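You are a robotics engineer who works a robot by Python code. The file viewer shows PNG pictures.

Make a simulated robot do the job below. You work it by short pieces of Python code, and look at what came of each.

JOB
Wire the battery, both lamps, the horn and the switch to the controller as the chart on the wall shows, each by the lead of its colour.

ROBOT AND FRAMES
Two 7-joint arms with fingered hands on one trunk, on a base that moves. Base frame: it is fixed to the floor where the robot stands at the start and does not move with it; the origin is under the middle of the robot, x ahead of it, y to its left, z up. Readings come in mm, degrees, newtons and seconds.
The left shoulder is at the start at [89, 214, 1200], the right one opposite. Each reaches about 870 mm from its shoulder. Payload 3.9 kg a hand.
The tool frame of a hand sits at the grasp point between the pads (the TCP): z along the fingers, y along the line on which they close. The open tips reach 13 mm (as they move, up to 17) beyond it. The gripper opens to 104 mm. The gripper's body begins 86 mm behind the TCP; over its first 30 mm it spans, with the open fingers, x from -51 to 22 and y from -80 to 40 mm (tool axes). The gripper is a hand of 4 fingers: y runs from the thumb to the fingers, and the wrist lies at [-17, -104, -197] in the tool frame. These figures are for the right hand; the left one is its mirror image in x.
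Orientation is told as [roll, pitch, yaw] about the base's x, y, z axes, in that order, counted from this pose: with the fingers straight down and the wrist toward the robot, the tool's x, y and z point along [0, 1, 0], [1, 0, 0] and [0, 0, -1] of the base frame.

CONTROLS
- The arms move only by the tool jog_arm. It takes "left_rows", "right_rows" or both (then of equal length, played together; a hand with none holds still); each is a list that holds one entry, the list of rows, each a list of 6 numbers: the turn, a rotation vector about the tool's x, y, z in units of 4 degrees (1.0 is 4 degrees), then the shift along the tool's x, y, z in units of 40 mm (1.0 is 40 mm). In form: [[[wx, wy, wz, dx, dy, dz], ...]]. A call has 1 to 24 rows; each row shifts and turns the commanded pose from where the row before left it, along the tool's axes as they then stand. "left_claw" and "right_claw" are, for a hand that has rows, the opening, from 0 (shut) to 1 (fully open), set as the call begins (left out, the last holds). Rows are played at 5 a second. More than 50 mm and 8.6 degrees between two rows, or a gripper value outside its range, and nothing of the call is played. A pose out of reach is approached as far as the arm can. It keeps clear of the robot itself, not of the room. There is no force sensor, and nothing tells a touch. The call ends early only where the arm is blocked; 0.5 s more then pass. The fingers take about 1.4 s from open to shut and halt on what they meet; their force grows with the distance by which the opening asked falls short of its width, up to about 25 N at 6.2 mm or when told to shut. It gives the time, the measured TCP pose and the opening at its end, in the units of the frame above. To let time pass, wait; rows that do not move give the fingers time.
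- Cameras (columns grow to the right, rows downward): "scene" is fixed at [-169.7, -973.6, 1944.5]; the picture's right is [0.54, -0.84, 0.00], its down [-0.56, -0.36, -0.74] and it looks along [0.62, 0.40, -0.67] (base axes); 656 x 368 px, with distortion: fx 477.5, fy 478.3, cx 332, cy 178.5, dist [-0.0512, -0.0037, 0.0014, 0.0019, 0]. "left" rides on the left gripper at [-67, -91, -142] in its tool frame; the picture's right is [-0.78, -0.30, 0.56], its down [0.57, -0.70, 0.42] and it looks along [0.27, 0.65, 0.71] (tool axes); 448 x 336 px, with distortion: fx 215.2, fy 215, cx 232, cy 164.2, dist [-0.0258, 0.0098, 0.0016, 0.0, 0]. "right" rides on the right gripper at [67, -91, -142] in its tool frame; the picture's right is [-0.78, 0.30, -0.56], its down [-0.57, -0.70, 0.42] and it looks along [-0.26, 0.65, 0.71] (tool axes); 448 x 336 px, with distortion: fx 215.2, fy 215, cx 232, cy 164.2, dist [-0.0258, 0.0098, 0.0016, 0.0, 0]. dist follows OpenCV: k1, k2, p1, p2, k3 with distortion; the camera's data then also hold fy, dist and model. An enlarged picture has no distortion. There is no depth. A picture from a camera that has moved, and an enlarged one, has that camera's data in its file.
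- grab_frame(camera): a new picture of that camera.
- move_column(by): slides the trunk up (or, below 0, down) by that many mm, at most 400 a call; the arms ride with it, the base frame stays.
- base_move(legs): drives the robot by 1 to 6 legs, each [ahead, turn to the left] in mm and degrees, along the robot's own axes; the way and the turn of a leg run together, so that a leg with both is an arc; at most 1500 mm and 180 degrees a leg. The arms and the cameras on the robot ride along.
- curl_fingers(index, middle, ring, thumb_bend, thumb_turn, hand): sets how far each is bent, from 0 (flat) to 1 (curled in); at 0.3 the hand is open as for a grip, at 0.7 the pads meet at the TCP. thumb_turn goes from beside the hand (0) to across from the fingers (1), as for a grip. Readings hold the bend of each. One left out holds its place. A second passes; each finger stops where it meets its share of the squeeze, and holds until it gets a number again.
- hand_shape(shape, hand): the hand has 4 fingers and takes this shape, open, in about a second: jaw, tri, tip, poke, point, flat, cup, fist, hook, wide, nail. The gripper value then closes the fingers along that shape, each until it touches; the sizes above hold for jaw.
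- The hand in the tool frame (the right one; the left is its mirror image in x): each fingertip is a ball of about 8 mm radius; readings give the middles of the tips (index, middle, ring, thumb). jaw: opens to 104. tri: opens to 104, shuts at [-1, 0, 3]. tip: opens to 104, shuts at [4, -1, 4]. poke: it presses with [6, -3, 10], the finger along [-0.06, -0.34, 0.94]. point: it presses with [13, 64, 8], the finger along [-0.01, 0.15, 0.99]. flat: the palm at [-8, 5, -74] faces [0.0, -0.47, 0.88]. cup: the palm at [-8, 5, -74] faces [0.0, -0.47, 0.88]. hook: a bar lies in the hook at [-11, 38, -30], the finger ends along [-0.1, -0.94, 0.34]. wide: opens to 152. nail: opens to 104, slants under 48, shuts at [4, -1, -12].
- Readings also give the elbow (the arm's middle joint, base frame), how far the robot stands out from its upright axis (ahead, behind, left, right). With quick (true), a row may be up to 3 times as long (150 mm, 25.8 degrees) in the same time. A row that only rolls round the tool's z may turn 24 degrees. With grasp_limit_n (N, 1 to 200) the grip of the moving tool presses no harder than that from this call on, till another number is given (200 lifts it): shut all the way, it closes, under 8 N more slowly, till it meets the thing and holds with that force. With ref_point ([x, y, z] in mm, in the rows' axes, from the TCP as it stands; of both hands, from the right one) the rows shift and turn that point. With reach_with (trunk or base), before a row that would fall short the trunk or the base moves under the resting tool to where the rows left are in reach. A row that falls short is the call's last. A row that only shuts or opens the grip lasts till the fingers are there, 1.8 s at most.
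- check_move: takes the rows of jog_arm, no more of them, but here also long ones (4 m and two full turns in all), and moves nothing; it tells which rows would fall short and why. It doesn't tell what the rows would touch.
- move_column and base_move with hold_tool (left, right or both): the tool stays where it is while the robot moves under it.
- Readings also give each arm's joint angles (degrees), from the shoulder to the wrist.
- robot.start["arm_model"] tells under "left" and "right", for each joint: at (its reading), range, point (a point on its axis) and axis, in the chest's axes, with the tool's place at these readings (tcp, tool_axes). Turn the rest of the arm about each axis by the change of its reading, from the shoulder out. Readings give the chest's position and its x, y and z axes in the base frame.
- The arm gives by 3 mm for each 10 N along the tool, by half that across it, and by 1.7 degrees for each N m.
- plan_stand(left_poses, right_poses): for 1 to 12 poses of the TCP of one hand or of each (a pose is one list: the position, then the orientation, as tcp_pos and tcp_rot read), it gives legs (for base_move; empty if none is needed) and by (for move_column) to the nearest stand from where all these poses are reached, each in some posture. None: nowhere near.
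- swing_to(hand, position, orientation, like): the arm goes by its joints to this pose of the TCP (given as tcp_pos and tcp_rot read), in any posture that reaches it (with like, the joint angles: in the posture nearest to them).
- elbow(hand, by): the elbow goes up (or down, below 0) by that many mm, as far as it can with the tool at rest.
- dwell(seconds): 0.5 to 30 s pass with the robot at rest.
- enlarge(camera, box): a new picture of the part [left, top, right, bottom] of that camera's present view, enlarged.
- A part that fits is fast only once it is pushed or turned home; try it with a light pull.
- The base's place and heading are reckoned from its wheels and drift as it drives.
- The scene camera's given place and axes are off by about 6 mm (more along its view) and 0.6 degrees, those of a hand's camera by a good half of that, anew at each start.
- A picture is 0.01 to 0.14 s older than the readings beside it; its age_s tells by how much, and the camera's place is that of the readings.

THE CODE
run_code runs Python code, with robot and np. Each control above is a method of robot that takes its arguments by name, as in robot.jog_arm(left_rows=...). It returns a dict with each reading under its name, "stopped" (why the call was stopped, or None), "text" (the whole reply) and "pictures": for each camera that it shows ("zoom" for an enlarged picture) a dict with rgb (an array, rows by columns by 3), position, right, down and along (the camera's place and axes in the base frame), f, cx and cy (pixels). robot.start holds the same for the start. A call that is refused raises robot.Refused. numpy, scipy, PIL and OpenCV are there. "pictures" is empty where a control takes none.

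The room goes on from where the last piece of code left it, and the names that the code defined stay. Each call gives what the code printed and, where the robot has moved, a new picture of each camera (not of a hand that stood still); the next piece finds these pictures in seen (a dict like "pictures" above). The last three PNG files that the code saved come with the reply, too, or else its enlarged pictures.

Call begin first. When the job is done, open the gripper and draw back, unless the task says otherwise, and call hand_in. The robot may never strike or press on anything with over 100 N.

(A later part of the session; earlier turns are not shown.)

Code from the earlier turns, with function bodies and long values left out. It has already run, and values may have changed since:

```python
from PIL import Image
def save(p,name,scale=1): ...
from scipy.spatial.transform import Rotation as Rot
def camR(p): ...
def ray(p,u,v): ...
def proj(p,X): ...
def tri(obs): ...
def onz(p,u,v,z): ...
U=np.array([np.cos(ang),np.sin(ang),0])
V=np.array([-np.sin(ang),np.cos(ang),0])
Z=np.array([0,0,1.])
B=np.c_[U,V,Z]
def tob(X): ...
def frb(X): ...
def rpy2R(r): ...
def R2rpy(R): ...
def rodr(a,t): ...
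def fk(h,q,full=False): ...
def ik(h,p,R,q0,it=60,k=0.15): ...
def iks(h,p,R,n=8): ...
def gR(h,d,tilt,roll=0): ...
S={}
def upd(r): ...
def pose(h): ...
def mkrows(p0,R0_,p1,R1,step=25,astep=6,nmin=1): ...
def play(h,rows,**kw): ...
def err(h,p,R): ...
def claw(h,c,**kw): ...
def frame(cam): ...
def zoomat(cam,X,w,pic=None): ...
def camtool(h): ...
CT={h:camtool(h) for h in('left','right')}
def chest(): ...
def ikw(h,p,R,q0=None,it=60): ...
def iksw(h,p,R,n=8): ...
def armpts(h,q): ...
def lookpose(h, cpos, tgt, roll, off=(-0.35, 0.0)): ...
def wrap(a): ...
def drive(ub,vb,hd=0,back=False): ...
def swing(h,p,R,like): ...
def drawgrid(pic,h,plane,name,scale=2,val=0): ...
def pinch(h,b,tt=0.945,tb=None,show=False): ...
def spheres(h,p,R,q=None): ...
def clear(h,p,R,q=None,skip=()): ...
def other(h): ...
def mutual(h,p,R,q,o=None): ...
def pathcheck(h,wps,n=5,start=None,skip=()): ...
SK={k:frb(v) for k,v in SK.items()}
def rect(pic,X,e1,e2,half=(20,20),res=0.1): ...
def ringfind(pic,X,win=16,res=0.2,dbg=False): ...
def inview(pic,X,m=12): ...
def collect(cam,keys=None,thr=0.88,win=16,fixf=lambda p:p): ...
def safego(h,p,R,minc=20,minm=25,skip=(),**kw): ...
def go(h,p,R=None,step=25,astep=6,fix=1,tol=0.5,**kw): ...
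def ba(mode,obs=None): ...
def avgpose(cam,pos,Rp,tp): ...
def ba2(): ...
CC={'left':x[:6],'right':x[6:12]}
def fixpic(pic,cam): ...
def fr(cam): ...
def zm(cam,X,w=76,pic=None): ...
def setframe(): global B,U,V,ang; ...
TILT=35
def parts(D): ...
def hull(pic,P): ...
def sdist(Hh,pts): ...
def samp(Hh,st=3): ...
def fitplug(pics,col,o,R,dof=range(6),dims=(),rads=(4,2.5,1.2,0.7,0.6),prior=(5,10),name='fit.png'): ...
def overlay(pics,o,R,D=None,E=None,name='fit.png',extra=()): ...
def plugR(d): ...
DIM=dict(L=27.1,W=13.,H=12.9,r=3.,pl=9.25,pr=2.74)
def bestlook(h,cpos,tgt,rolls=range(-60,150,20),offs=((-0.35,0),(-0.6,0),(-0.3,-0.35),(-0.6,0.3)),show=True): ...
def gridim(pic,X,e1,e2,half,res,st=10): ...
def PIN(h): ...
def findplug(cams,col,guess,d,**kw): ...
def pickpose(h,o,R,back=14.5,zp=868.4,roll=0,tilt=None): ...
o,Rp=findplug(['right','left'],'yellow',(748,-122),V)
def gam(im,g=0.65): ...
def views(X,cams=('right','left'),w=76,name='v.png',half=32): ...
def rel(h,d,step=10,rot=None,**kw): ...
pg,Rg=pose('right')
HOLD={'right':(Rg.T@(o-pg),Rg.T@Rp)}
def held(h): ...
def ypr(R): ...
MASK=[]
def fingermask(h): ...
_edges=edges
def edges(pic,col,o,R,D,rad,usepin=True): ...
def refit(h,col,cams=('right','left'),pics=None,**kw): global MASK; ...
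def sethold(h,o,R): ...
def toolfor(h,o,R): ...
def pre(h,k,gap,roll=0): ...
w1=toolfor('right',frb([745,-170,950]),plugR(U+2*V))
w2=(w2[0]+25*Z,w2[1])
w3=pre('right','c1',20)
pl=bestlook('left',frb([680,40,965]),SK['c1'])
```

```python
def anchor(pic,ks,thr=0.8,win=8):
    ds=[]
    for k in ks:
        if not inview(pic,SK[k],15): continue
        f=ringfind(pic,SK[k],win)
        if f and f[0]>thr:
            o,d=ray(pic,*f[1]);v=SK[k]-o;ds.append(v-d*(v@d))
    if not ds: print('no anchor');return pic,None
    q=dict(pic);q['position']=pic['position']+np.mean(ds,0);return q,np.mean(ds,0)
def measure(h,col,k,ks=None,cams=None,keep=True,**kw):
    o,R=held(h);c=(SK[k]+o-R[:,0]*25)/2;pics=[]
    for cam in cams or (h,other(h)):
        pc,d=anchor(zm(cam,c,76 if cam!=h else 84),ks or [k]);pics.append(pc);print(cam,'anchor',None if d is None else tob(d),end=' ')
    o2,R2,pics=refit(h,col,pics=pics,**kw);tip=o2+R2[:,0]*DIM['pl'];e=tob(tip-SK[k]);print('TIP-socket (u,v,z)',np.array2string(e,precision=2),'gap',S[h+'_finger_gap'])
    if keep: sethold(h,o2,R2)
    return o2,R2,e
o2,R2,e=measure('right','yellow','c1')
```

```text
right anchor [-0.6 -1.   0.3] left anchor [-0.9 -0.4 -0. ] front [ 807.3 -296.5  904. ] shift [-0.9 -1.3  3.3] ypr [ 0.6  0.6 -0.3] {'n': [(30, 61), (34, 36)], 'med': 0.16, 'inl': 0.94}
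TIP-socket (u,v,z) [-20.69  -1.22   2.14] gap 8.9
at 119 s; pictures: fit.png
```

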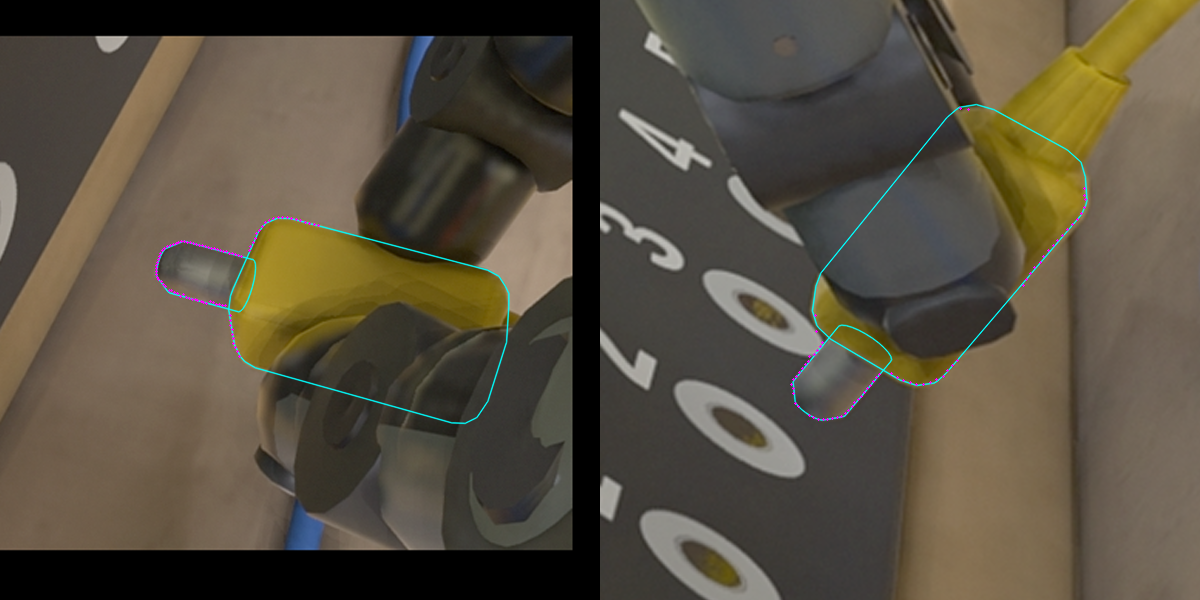

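```python
def step_to(h,o,R,e,gap,turn=True):
    "move the measured plug so that its tip is gap in front of the socket and its axis along U"
    a=np.cross(R[:,0],U);dR=Rot.from_rotvec(a/np.linalg.norm(a)*np.arcsin(np.linalg.norm(a))).as_matrix() if turn and np.linalg.norm(a)>np.radians(1.0) else np.eye(3)
    p,Rt=pose(h);tip=o+R[:,0]*DIM['pl'];t2=tip+frb([-gap-e[0],-e[1],-e[2]]);p2=t2+dR@(p-tip)
    return play(h,mkrows(p,Rt,p2,dR@Rt,6,3,nmin=2))
step_to('right',o2,R2,e,8);o2,R2,e=measure('right','yellow','c1')
step_to('right',o2,R2,e,4);o2,R2,e=measure('right','yellow','c1')
```

```text
right anchor [-0.3 -0.  -0.1] left anchor [-0.9 -0.4  0.2] front [ 819.3 -294.5  901.5] shift [ 0.4  1.2 -0.3] ypr [1.  0.5 2.3] {'n': [(32, 61), (39, 35)], 'med': 0.26, 'inl': 0.94}
TIP-socket (u,v,z) [-8.69  0.87 -0.38] gap 8.9
right anchor [-0.7 -0.8  0.2] left anchor [-0.7 -0.3 -0.1] front [ 824.2 -295.7  902.6] shift [ 0.3 -0.4  0.5] ypr [-0.2 -0.3  0.4] {'n': [(34, 60), (37, 32)], 'med': 0.16, 'inl': 0.97}
TIP-socket (u,v,z) [-3.79 -0.59  0.85] gap 8.9
at 120 s; pictures: scene, right, fit.png
```

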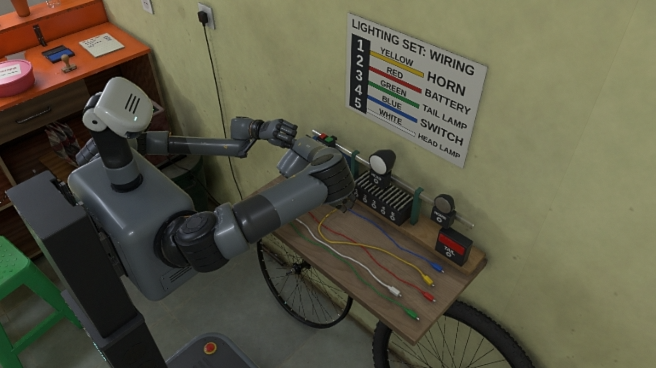

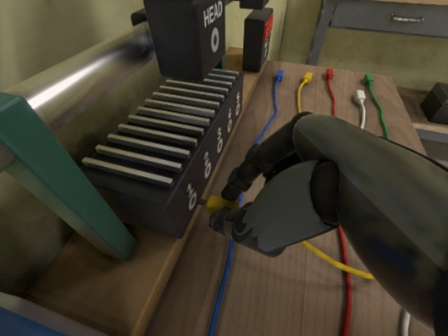

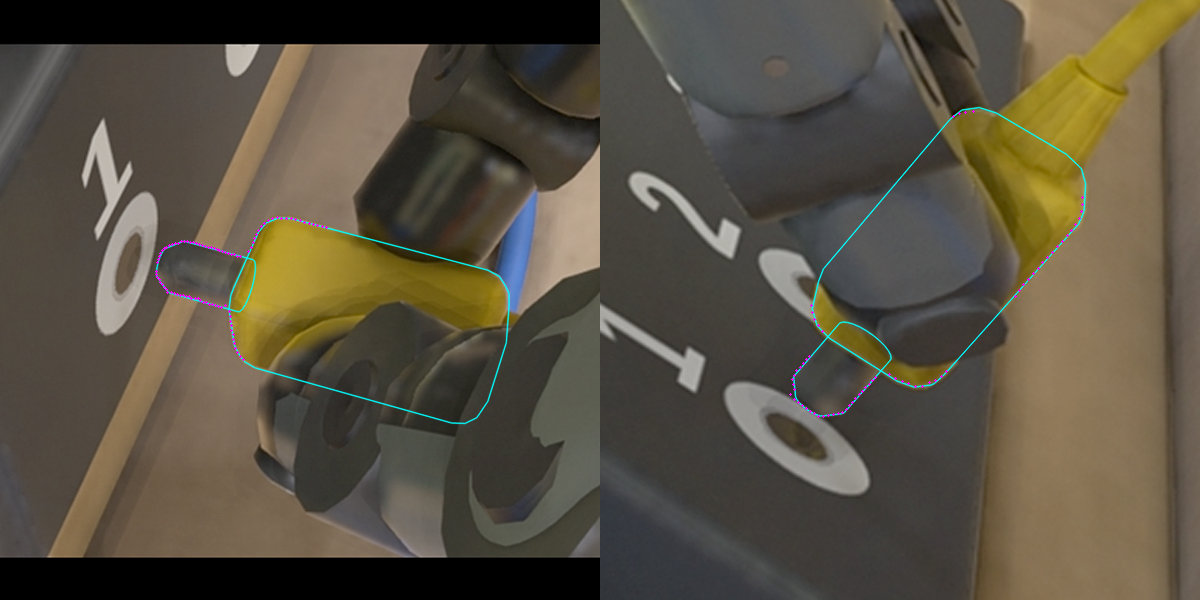

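```python
def enter(h,e,depth):
    p,Rt=pose(h);p1=p+frb([max(0,-e[0]-2.5),-e[1],-e[2]]);p2=p+frb([-e[0]+depth,-e[1],-e[2]])
    return play(h,mkrows(p,Rt,p1,Rt,2,3)+mkrows(p1,Rt,p2,Rt,1.5,3))
p_0=pose('right')[0];enter('right',e,5);print(tob(pose('right')[0]-p_0))
o2,R2,e=measure('right','yellow','c1',ks=['c1','c2'],keep=False)
```

```text
[6.9 1.  0.5]
right anchor [ 0.  -0.7  0.4] left anchor [-0.5 -0.4  1.2] front [ 830.4 -295.2  902. ] shift [-0.7 -0.5 -1.1] ypr [ 0.6  1.4 -0.3] {'n': [(31, 56), (31, 32)], 'med': 0.26, 'inl': 0.85}
TIP-socket (u,v,z) [ 2.4   0.04 -0.03] gap 8.8
at 122 s; pictures: scene, right, fit.png
```

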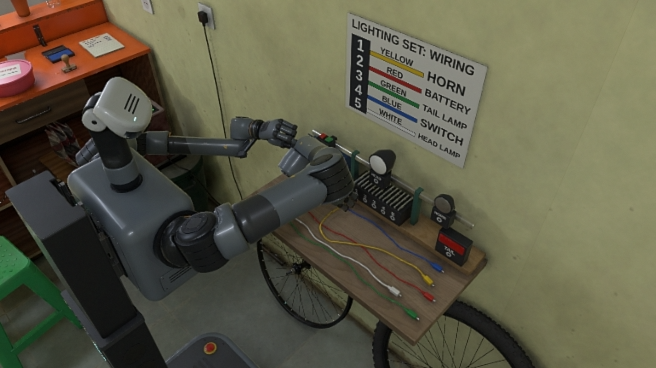

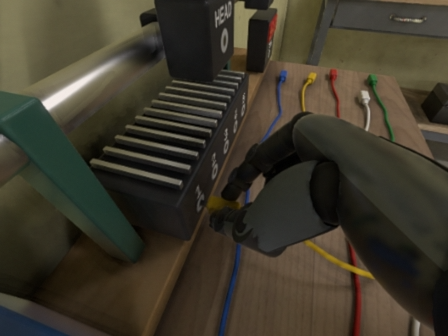

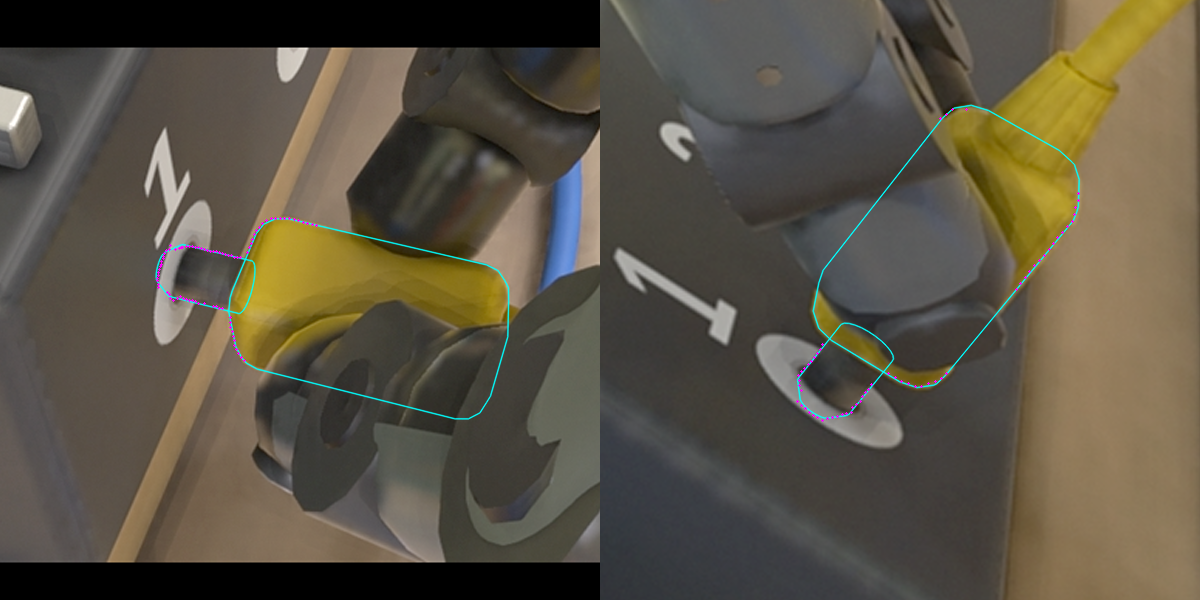

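```python
p_1=pose('right')[0];rel('right',4*U,step=1.5);print(tob(pose('right')[0]-p_1))
o2,R2,e=measure('right','yellow','c1',ks=['c1','c2'],keep=False);print(S['right_fingertips'])
```

```text
[ 1.6 -0.2 -0.4]
right anchor [-0.2 -1.1  0.6] left anchor [-1.3 -0.6 -0.2] front [ 832.  -295.4  901.8] shift [-0.8 -0.4 -0.8] ypr [0.5 1.2 1. ] {'n': [(33, 39), (33, 27)], 'med': 0.36, 'inl': 0.89}
TIP-socket (u,v,z) [ 3.93 -0.1  -0.13] gap 8.8
[[8.1, 13.2, 3.2], [-11.3, -3.6, -45.0], [-29.7, -7.2, -53.6], [6.9, -11.9, 2.9]]
at 123 s; pictures: scene, fit.png
```

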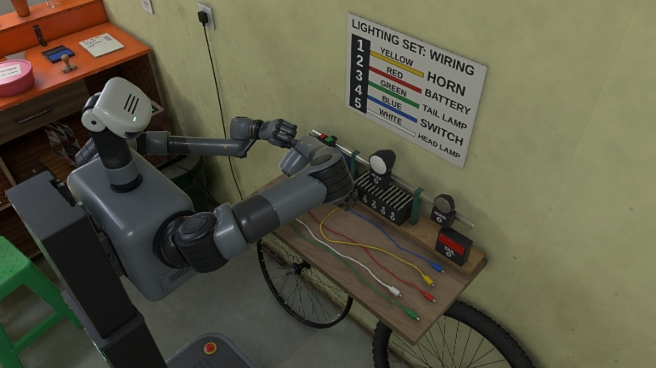

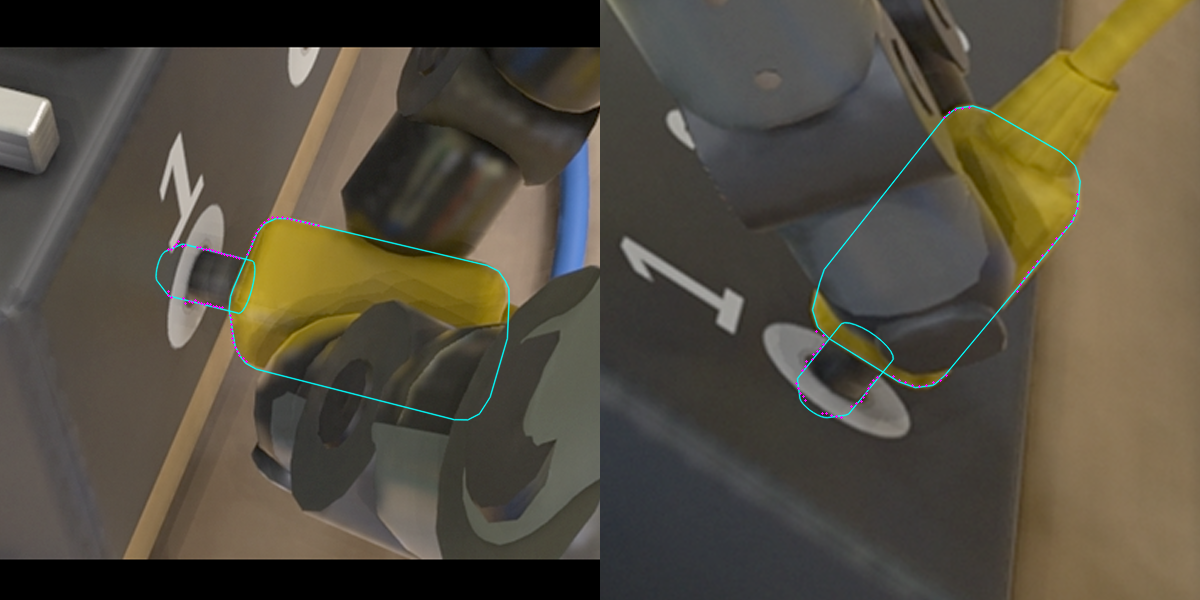

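```python
p_1=pose('right')[0];r=rel('right',7*U,step=1.5);print(tob(pose('right')[0]-p_1))
def seat(h,col,k,ks=None,cams=None):
    "depth check: anchor on neighbouring rings, fit the body only"
    global MASK
    o,R=held(h);c=SK[k]-U*10;pics=[]
    for cam in cams or (h,other(h)):
        pc,d=anchor(zm(cam,c,84),ks or [k],thr=0.7);pics.append(pc)
    return pics
o2,R2,e=measure('right','yellow','c1',ks=['c1','c2'],keep=False);print(S['right_fingertips'])
```

```text
[ 6.1  1.1 -0.2]
no anchor
right anchor None no anchor
left anchor None front [ 837.5 -294.5  901.1] shift [-1.3 -0.5 -1.3] ypr [ 0.6  1.7 -1.4] {'n': [(31, 6), (30, 3)], 'med': 0.16, 'inl': 0.93}
TIP-socket (u,v,z) [ 9.49  0.77 -0.99] gap 8.8
[[8.1, 13.2, 3.2], [-11.3, -3.6, -45.0], [-29.7, -7.2, -53.6], [6.6, -12.6, 2.5]]
at 124 s; pictures: scene, right, fit.png
```

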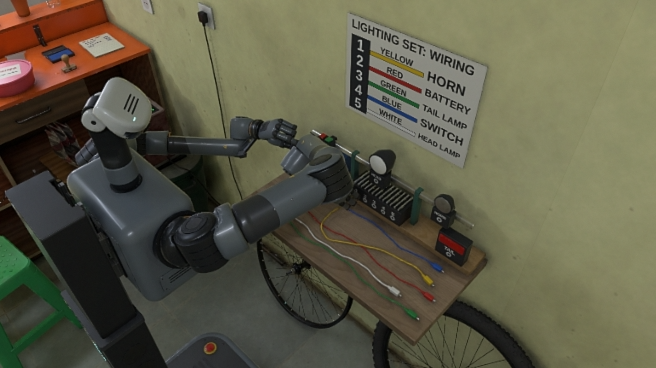

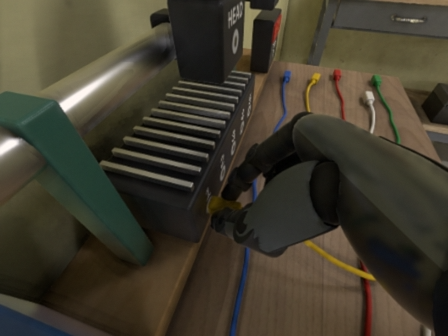

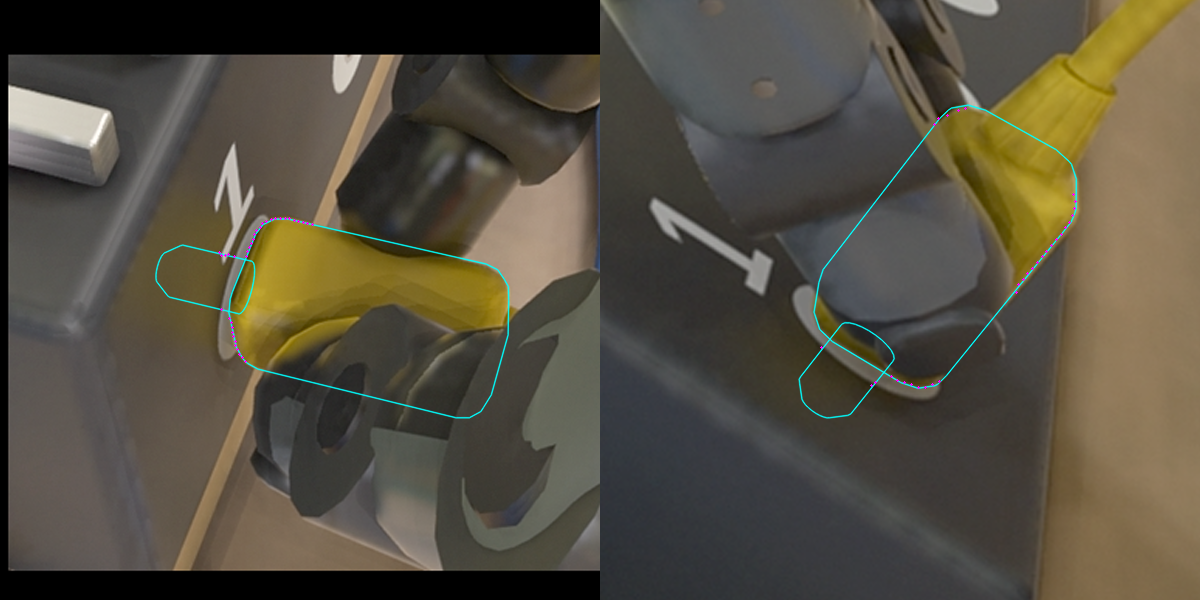

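```python
def sideview(k,cams,half=(20,14),name=None):
    ims=[];X=SK[k]-U*6
    for c in cams:
        pc=zm(c,X,76);d=X-pc['position'];d/=np.linalg.norm(d);e2=np.cross(d,U);e2/=np.linalg.norm(e2);e1=-np.cross(e2,d)
        if e2[2]>0:e2=-e2
        ims.append(gam(rect(pc,X,e1,e2,half,0.07),0.55))
    im=np.hstack(ims)
    if name: Image.fromarray(im).save(name)
    return im
i1=sideview('c1',('right','left'))
p_1=pose('right')[0];r=rel('right',3*U,step=1.5);print(tob(pose('right')[0]-p_1))
i2=sideview('c1',('right','left'));Image.fromarray(np.vstack([i1,i2])).save('a.png')
```

```text
[ 1.6 -1.   0.5]
at 125 s; pictures: scene, a.png
```

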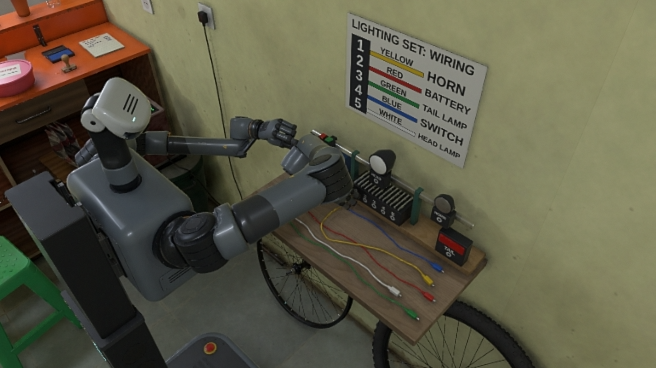

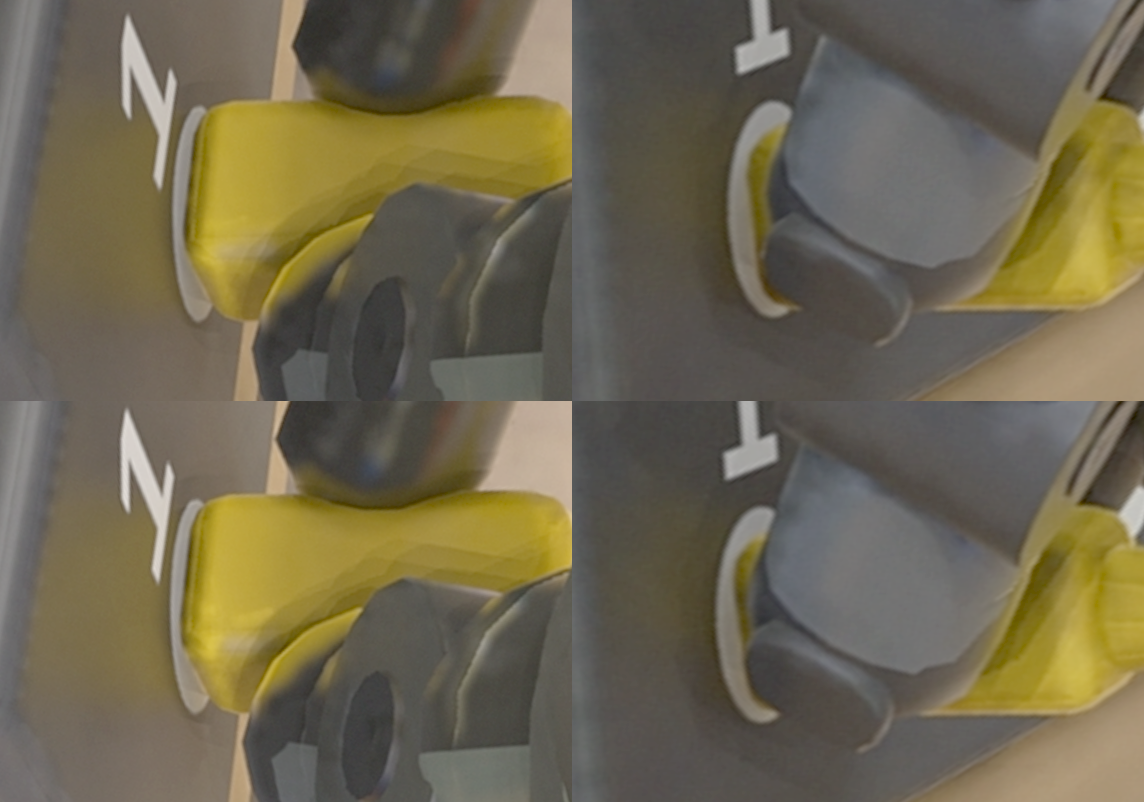

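```python
p_1=pose('right')[0];r=rel('right',-3*U,step=1.5);print(tob(pose('right')[0]-p_1))
i1=sideview('c1',('right','left'))
pinch('right',0.635,show=True)
rel('right',25*Z-8*U,step=6);rel('right',35*Z-40*U,step=15)
i2=sideview('c1',('right','left'));Image.fromarray(np.vstack([i1,i2])).save('a.png')
def checkseated(col,k,cams,ks=()):
    o=SK[k].copy();R=plugR(U);pics=[]
    for c in cams:
        pc=zm(c,o-U*10,84);pics.append(anchor(pc,ks)[0] if ks else pc)
    o2,R2,D,info=fitplug(pics,col,o,R,rads=(2.5,1.5,1.4));print(col,k,'front-socket',tob(o2-o),'ypr',ypr(R2),info)
checkseated('yellow','c1',('right','left'),['c2','c3'])
```

```text
[-0.3 -0.1 -0.1]
right [0.64, 0.93, 0.95, 0.67, 0.98] [7.9, 17.0, 3.4] [5.3, -15.8, 4.1] 18.4
no anchor
yellow c1 front-socket [1.  0.9 0.1] ypr [-0.3  1.1 -3.7] {'n': [(99, 0), (73, 0)], 'med': 0.33, 'inl': 0.8}
at 129 s; pictures: scene, right, a.png, fit.png
```

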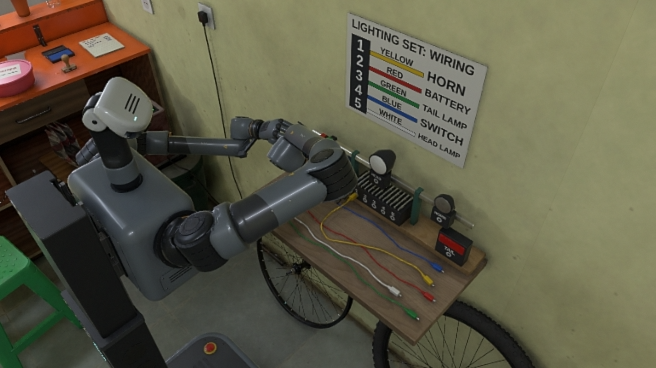

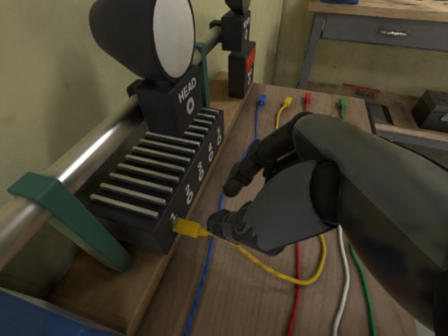

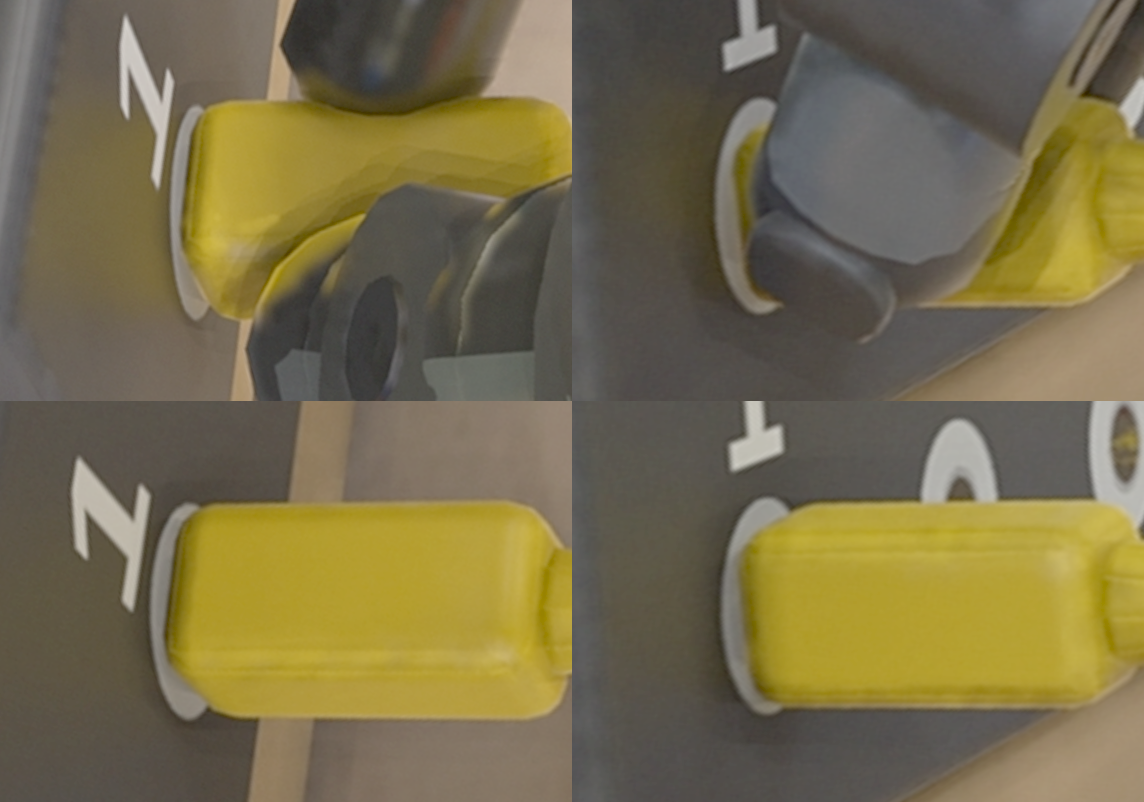

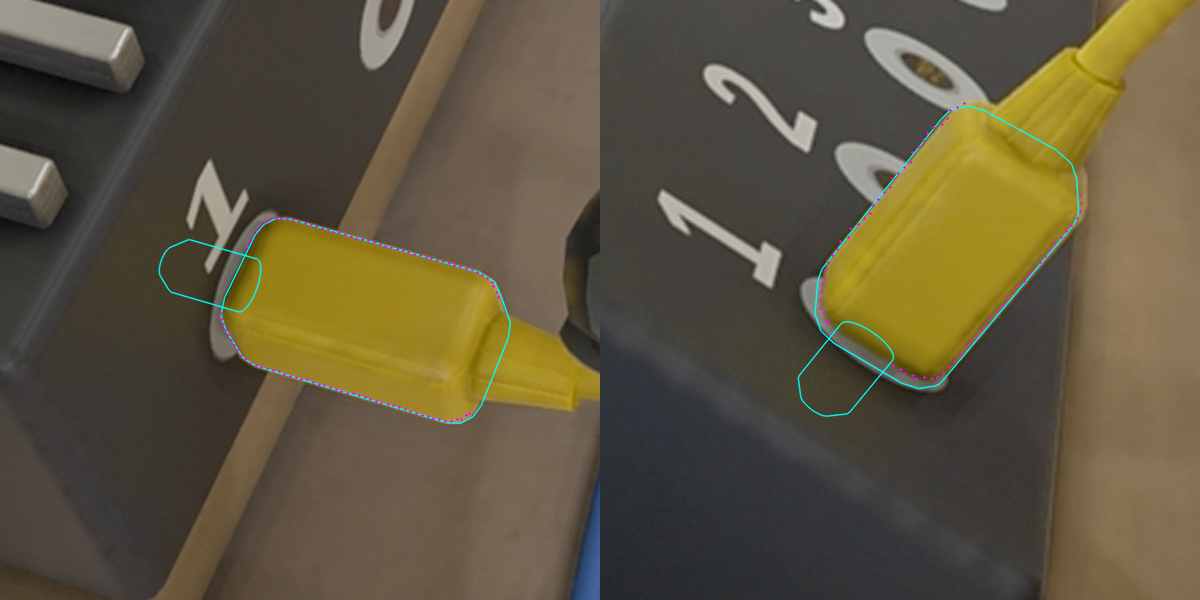

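```python
pl=bestlook('left',frb([700,170,1000]),frb([790,-125,880]));print(safego('left',*pl))
print(safego('right',frb([760,-150,950]),gR('right',U+0.5*V,30)))
o,Rp=findplug(['right'],'blue',(802,-119),V)
z=zm('left',frb([820,-120,870]),76);gridim(z,frb([820,-60,870]),-U,-Z,(40,30),0.1,5).save('a.png')
```

```text
look left (80, (-0.3, -0.35), 73.0, 196.1, 52, 23)
True
True
blue front [ 801.6 -102.8  864.3] ypr [90.3  0.   0. ] {'n': [(114, 55)], 'med': 0.53, 'inl': 0.95}
at 133 s; pictures: scene, right, left, fit.png, a.png
```

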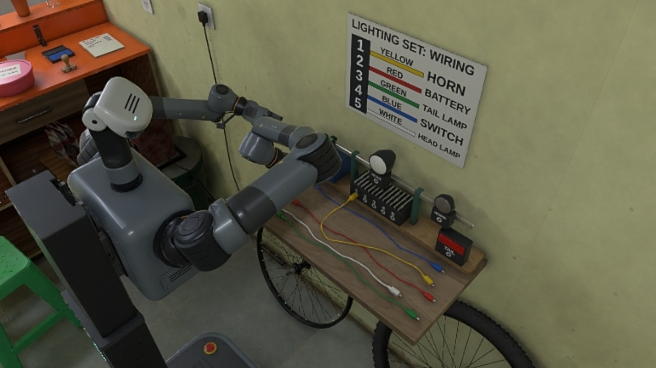

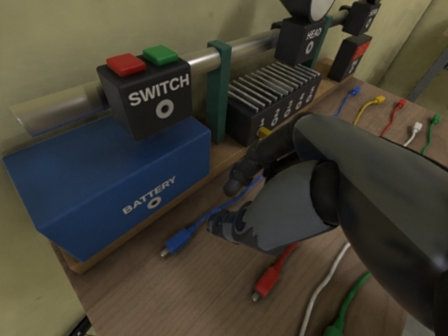

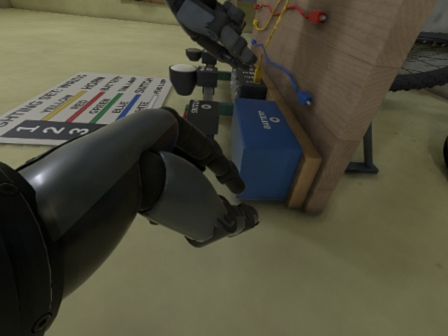

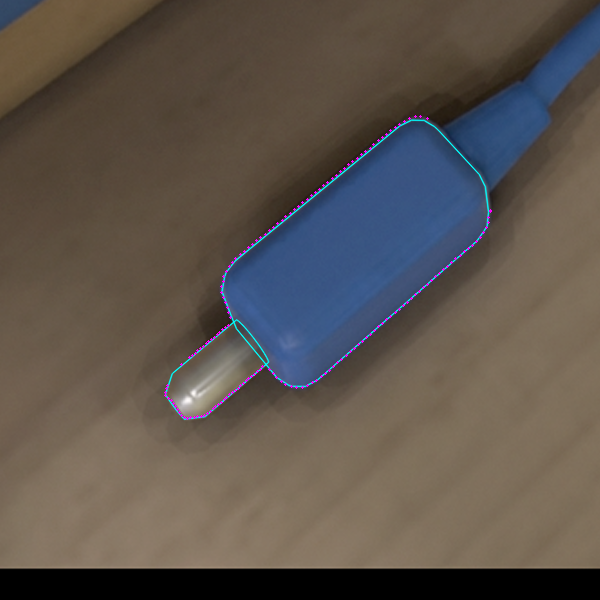

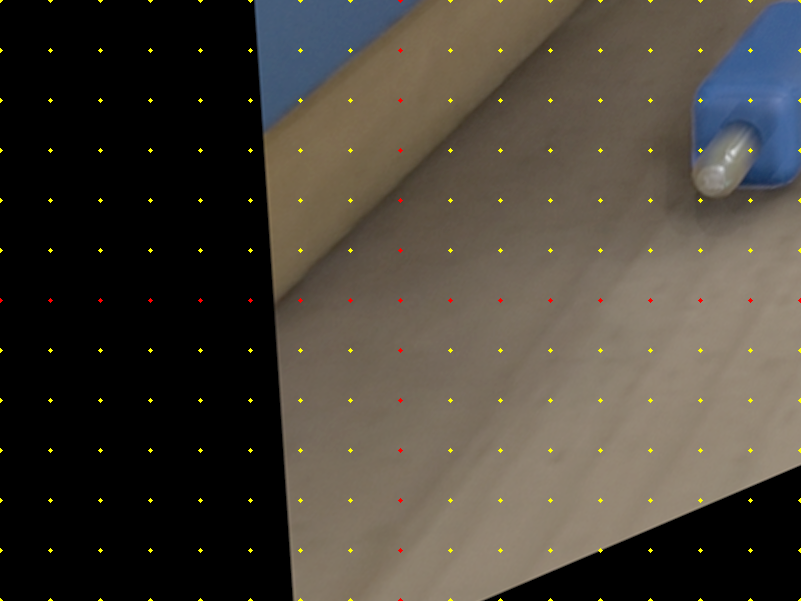

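```python
for (a,b) in [(400,182),(275,303),(580,3)]:
    X=frb([820-(a-400)/10,-60,870-(b-300)/10]);print(tob(onz(z,*proj(z,X),857.8)))
def pinchpose(h,c,R): return frb(c)-R@PIN(h),R
Rh=gR('right',U,27)
W=[pinchpose('right',[815,-119,905],Rh),pinchpose('right',[821.5,-119,890],Rh),pinchpose('right',[821.5,-119,872],Rh),pinchpose('right',[770,-119,872],Rh)]
for c in pathcheck('right',W):print(c)
```

```text
[ 844.5 -108.1  857.8]
[844.7 -81.6 857.8]
[ 844.8 -159.   857.8]
{'err': 0.0, 'marg': 25, 'clear': (13.3, 1, 4), 'mut': 18.4, 'q': array([ 104.,   12., -109.,   60.,  -97.,   90.,  -13.])}
{'err': 0.0, 'marg': 25, 'clear': (6.8, 1, 4), 'mut': 8.6, 'q': array([ 101.,   10., -109.,   57.,  -99.,   89.,  -14.])}
{'err': 0.0, 'marg': 26, 'clear': (5.8, 0, 4), 'mut': 5.0, 'q': array([  99.,    9., -109.,   55., -101.,   89.,  -13.])}
{'err': 0.0, 'marg': 25, 'clear': (5.8, 0, 4), 'mut': 12.4, 'q': array([ 103.,   11., -110.,   68.,  -97.,   90.,   -4.])}
at 133 s; pictures: none, as the robot has not moved
```

```python
pL,RL=pose('left');print(safego('left',pL+90*V-10*U,RL))
pinch('right',0.70,show=True)
W=[pinchpose('right',[815,-119,905],Rh),pinchpose('right',[823,-119,890],Rh),pinchpose('right',[823,-119,872],Rh),pinchpose('right',[770,-119,872],Rh)]
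go('right',*W[0],step=20,fix=0);go('right',*W[1],step=8);go('right',*W[2],step=5,fix=0)
_=views(frb([810,-119,868]),name='a.png',half=40)
```

```text
True
right [0.7, 0.93, 0.95, 0.7, 0.98] [6.4, 8.3, 4.6] [7.2, -9.3, 3.4] 2.7
go err right [ 1.2  0.4 -2. ] 0.3
at 140 s; pictures: scene, right, left, a.png
```

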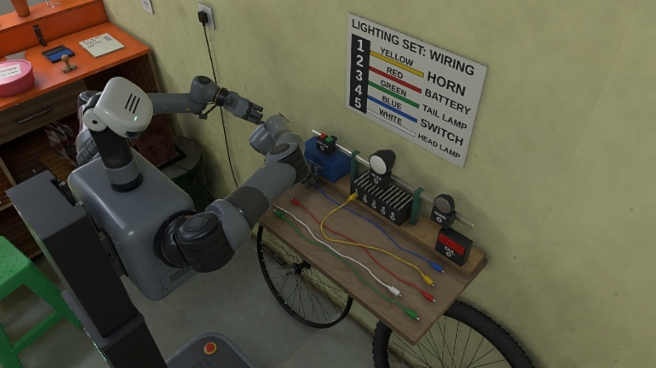

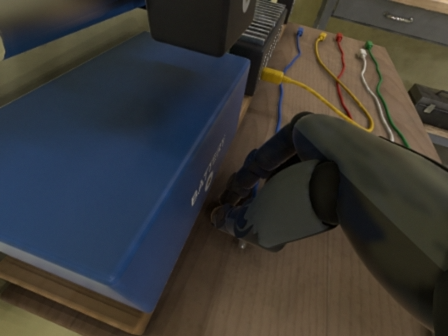

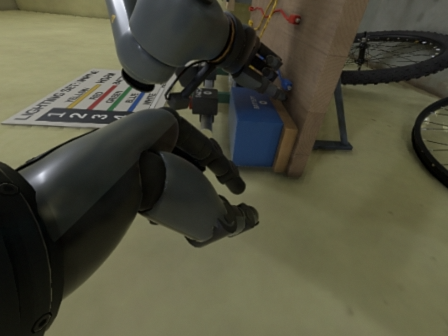

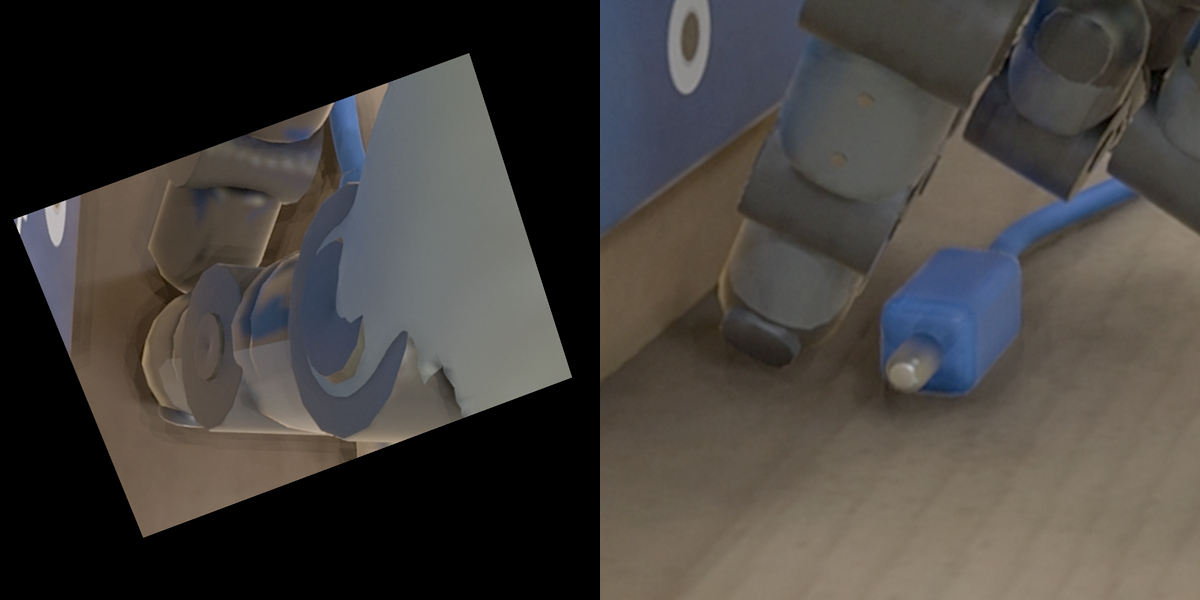

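```python
print(tob(pose('right')[0]-W[2][0]))
go('right',W[3][0]-1.5*Z,W[3][1],step=6,fix=0)
rel('right',6*U+40*Z,step=10)
print(safego('right',frb([755,-170,945]),gR('right',V,TILT)));pinch('right',0.625,show=True)
o,Rp=findplug(['right'],'blue',(753,-117),V,rads=(6,4,2.5,1.2,0.7))
```

```text
[ 0.1 -0.3 -0.7]
True
right [0.62, 0.93, 0.95, 0.62, 0.96] [8.5, 18.0, 4.5] [7.4, -19.8, 2.7] 23.3
blue front [ 750.3 -104.6  864.3] ypr [101.1   0.    0. ] {'n': [(106, 51)], 'med': 0.31, 'inl': 0.94}
at 148 s; pictures: scene, right, fit.png
```

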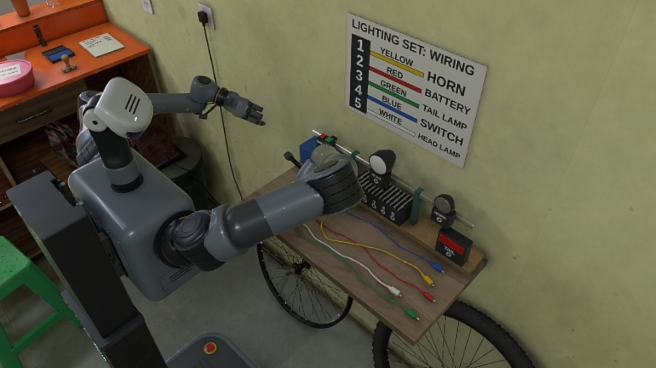

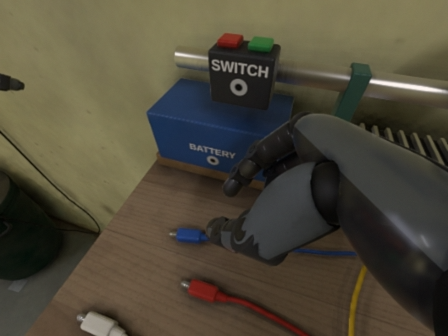

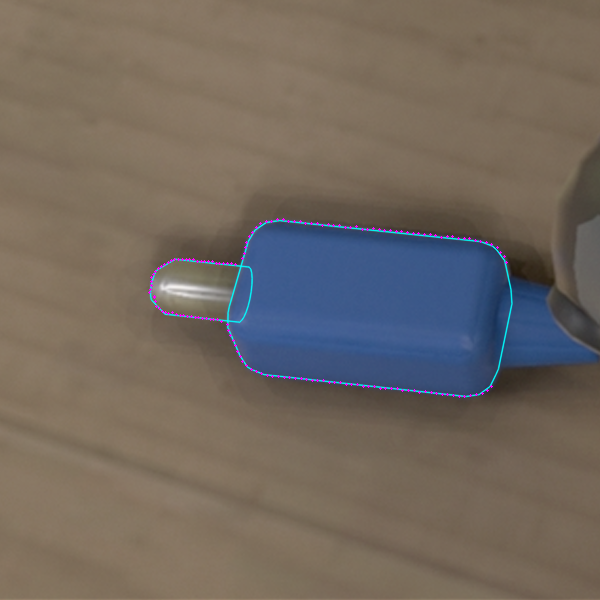

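```python
ZP=865.2
def pick(h,col,o,Rp,back=15,zp=870.0,obs=True):
    global MASK
    p,R=pickpose(h,o,Rp,back,zp);c=pathcheck(h,[(p+30*Z,R),(p,R)]);print(c)
    assert max(a['err'] for a in c)<2 and min(a['mut'] for a in c)>15 and c[0]['clear'][0]>5
    go(h,p+30*Z,R,fix=0,step=20);go(h,p+13*Z,R,step=8,fix=0)
    pc=zm(h,o-8*Rp[:,0]);o=np.r_[o[:2],ZP];MASK=fingermask(h)
    try:o,Rp,D,info=fitplug([pc],col,o,Rp,dof=(0,1,5),rads=(2.5,1.5,1,0.7),prior=(2,2))
    finally:MASK=[]
    p2,R2=pickpose(h,o,Rp,back,zp);t,Rc=CT[h];Rt=pose(h)[1]
    pnow=pc['position']-Rt@(t+Rc@CC[h][:3]);d=p2-pnow;print('refit',tob(o),ypr(Rp),info,'move',tob(d))
    assert np.linalg.norm(d[:2])<5
    p0,R0_=pose(h);pa=p0+d*[1,1,0]-2*Z;play(h,mkrows(p0,R0_,pa,R0_,3,3)+mkrows(pa,R0_,p0+d,R0_,4,3))
    print('down',tob(pose(h)[0]-p2));return o,Rp
def grip(h,col,o,Rp,cams=None,lift=40):
    pinch(h,0.8,show=True);pc=views(o-Rp[:,0]*10,cams or (h,other(h)),name='b.png');sethold(h,o,Rp);rel(h,lift*Z,step=6);print(S[h+'_finger_gap'])
    views(held(h)[0]-held(h)[1][:,0]*10,cams or (h,other(h)),name='c.png')
pl=bestlook('left',frb([725,170,980]),o);print(safego('left',*pl))
o,Rp=pick('right','blue',o,Rp);_=views(o-Rp[:,0]*10,name='a.png')
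```

```text
look left (100, (-0.3, -0.35), 50.5, 142.0, 53, 16)
True
[{'err': 0.0, 'marg': 37, 'clear': (18.9, 1, 10), 'mut': 112.8, 'q': array([  79.,   60.,  -93.,   98., -102.,   18., -115.])}, {'err': 0.0, 'marg': 47, 'clear': (3.9, 0, 4), 'mut': 114.7, 'q': array([  73.,   58.,  -90.,   95., -106.,   18., -115.])}]
refit [ 750.  -106.2  865.2] [101.4   0.    0. ] {'n': [(47, 63)], 'med': 0.16, 'inl': 0.96} move [ -0.7  -1.3 -12.1]
down [0.5 1.9 0.6]
at 153 s; pictures: scene, right, left, fit.png, a.png
```

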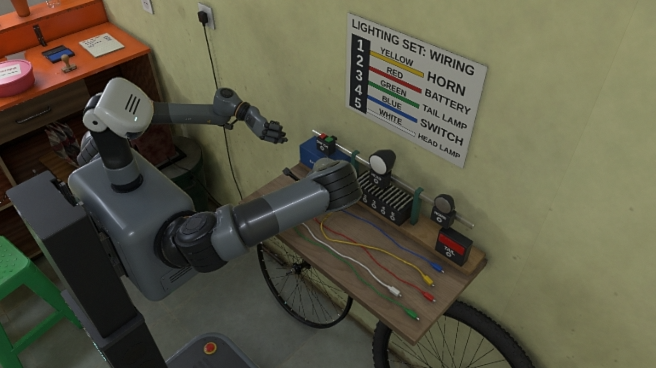

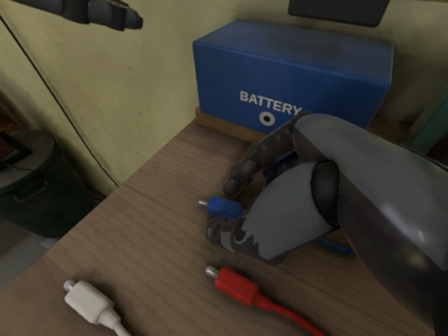

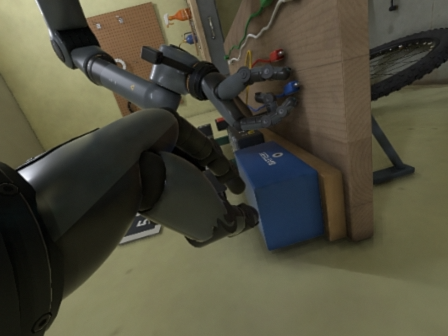

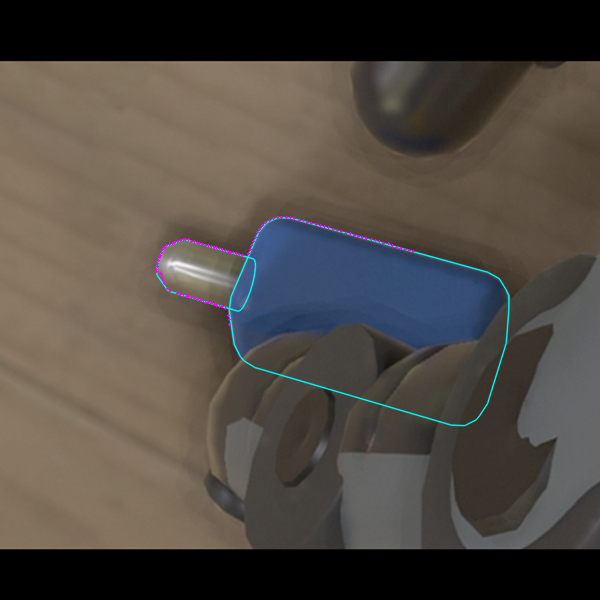

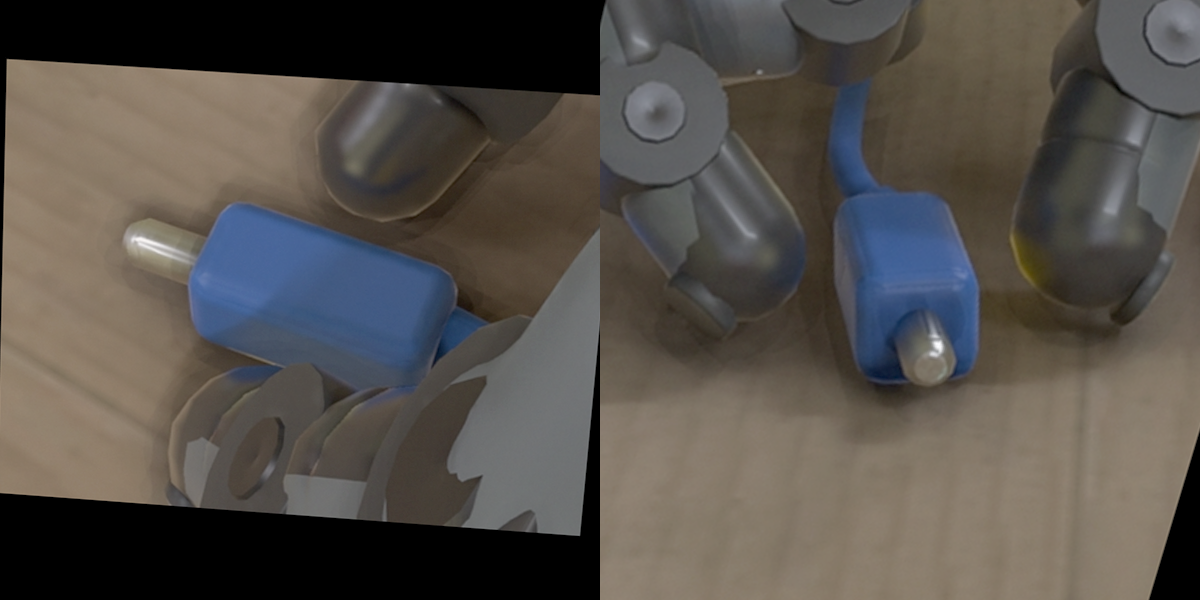

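```python
rel('right',-1.5*Rp[:,0]+0.5*Rp[:,1]*-1);grip('right','blue',o,Rp)
print(HOLD['right'][0])
w1=toolfor('right',frb([750,-150,960]),plugR(U+V));w2=pre('right','sw',45);w3=pre('right','sw',15)
for c in pathcheck('right',[w1,w2,w3,pre('right','sw',-9)]):print(c)
```

```text
right [0.71, 0.93, 0.95, 0.68, 0.98] [7.9, 9.5, 2.3] [6.8, -15.6, 4.1] 8.9
9.0
[15.6 -0.1 18.2]
{'err': 0.0, 'marg': 23, 'clear': (31.0, 2, 11), 'mut': 117.5, 'q': array([  94.,   55.,  -90.,  120., -134.,   79.,  -27.])}
{'err': 0.0, 'marg': 22, 'clear': (60.3, 2, 4), 'mut': 79.0, 'q': array([ 120.,   25., -110.,   86.,  -93.,   93.,   -1.])}
{'err': 0.0, 'marg': 23, 'clear': (30.3, 2, 4), 'mut': 73.0, 'q': array([ 119.,   24., -111.,   80.,  -94.,   91.,   -5.])}
{'err': 0.0, 'marg': 24, 'clear': (6.3, 2, 4), 'mut': 68.1, 'q': array([ 117.,   23., -110.,   74.,  -95.,   91.,   -9.])}
at 157 s; pictures: scene, right, b.png, c.png
```

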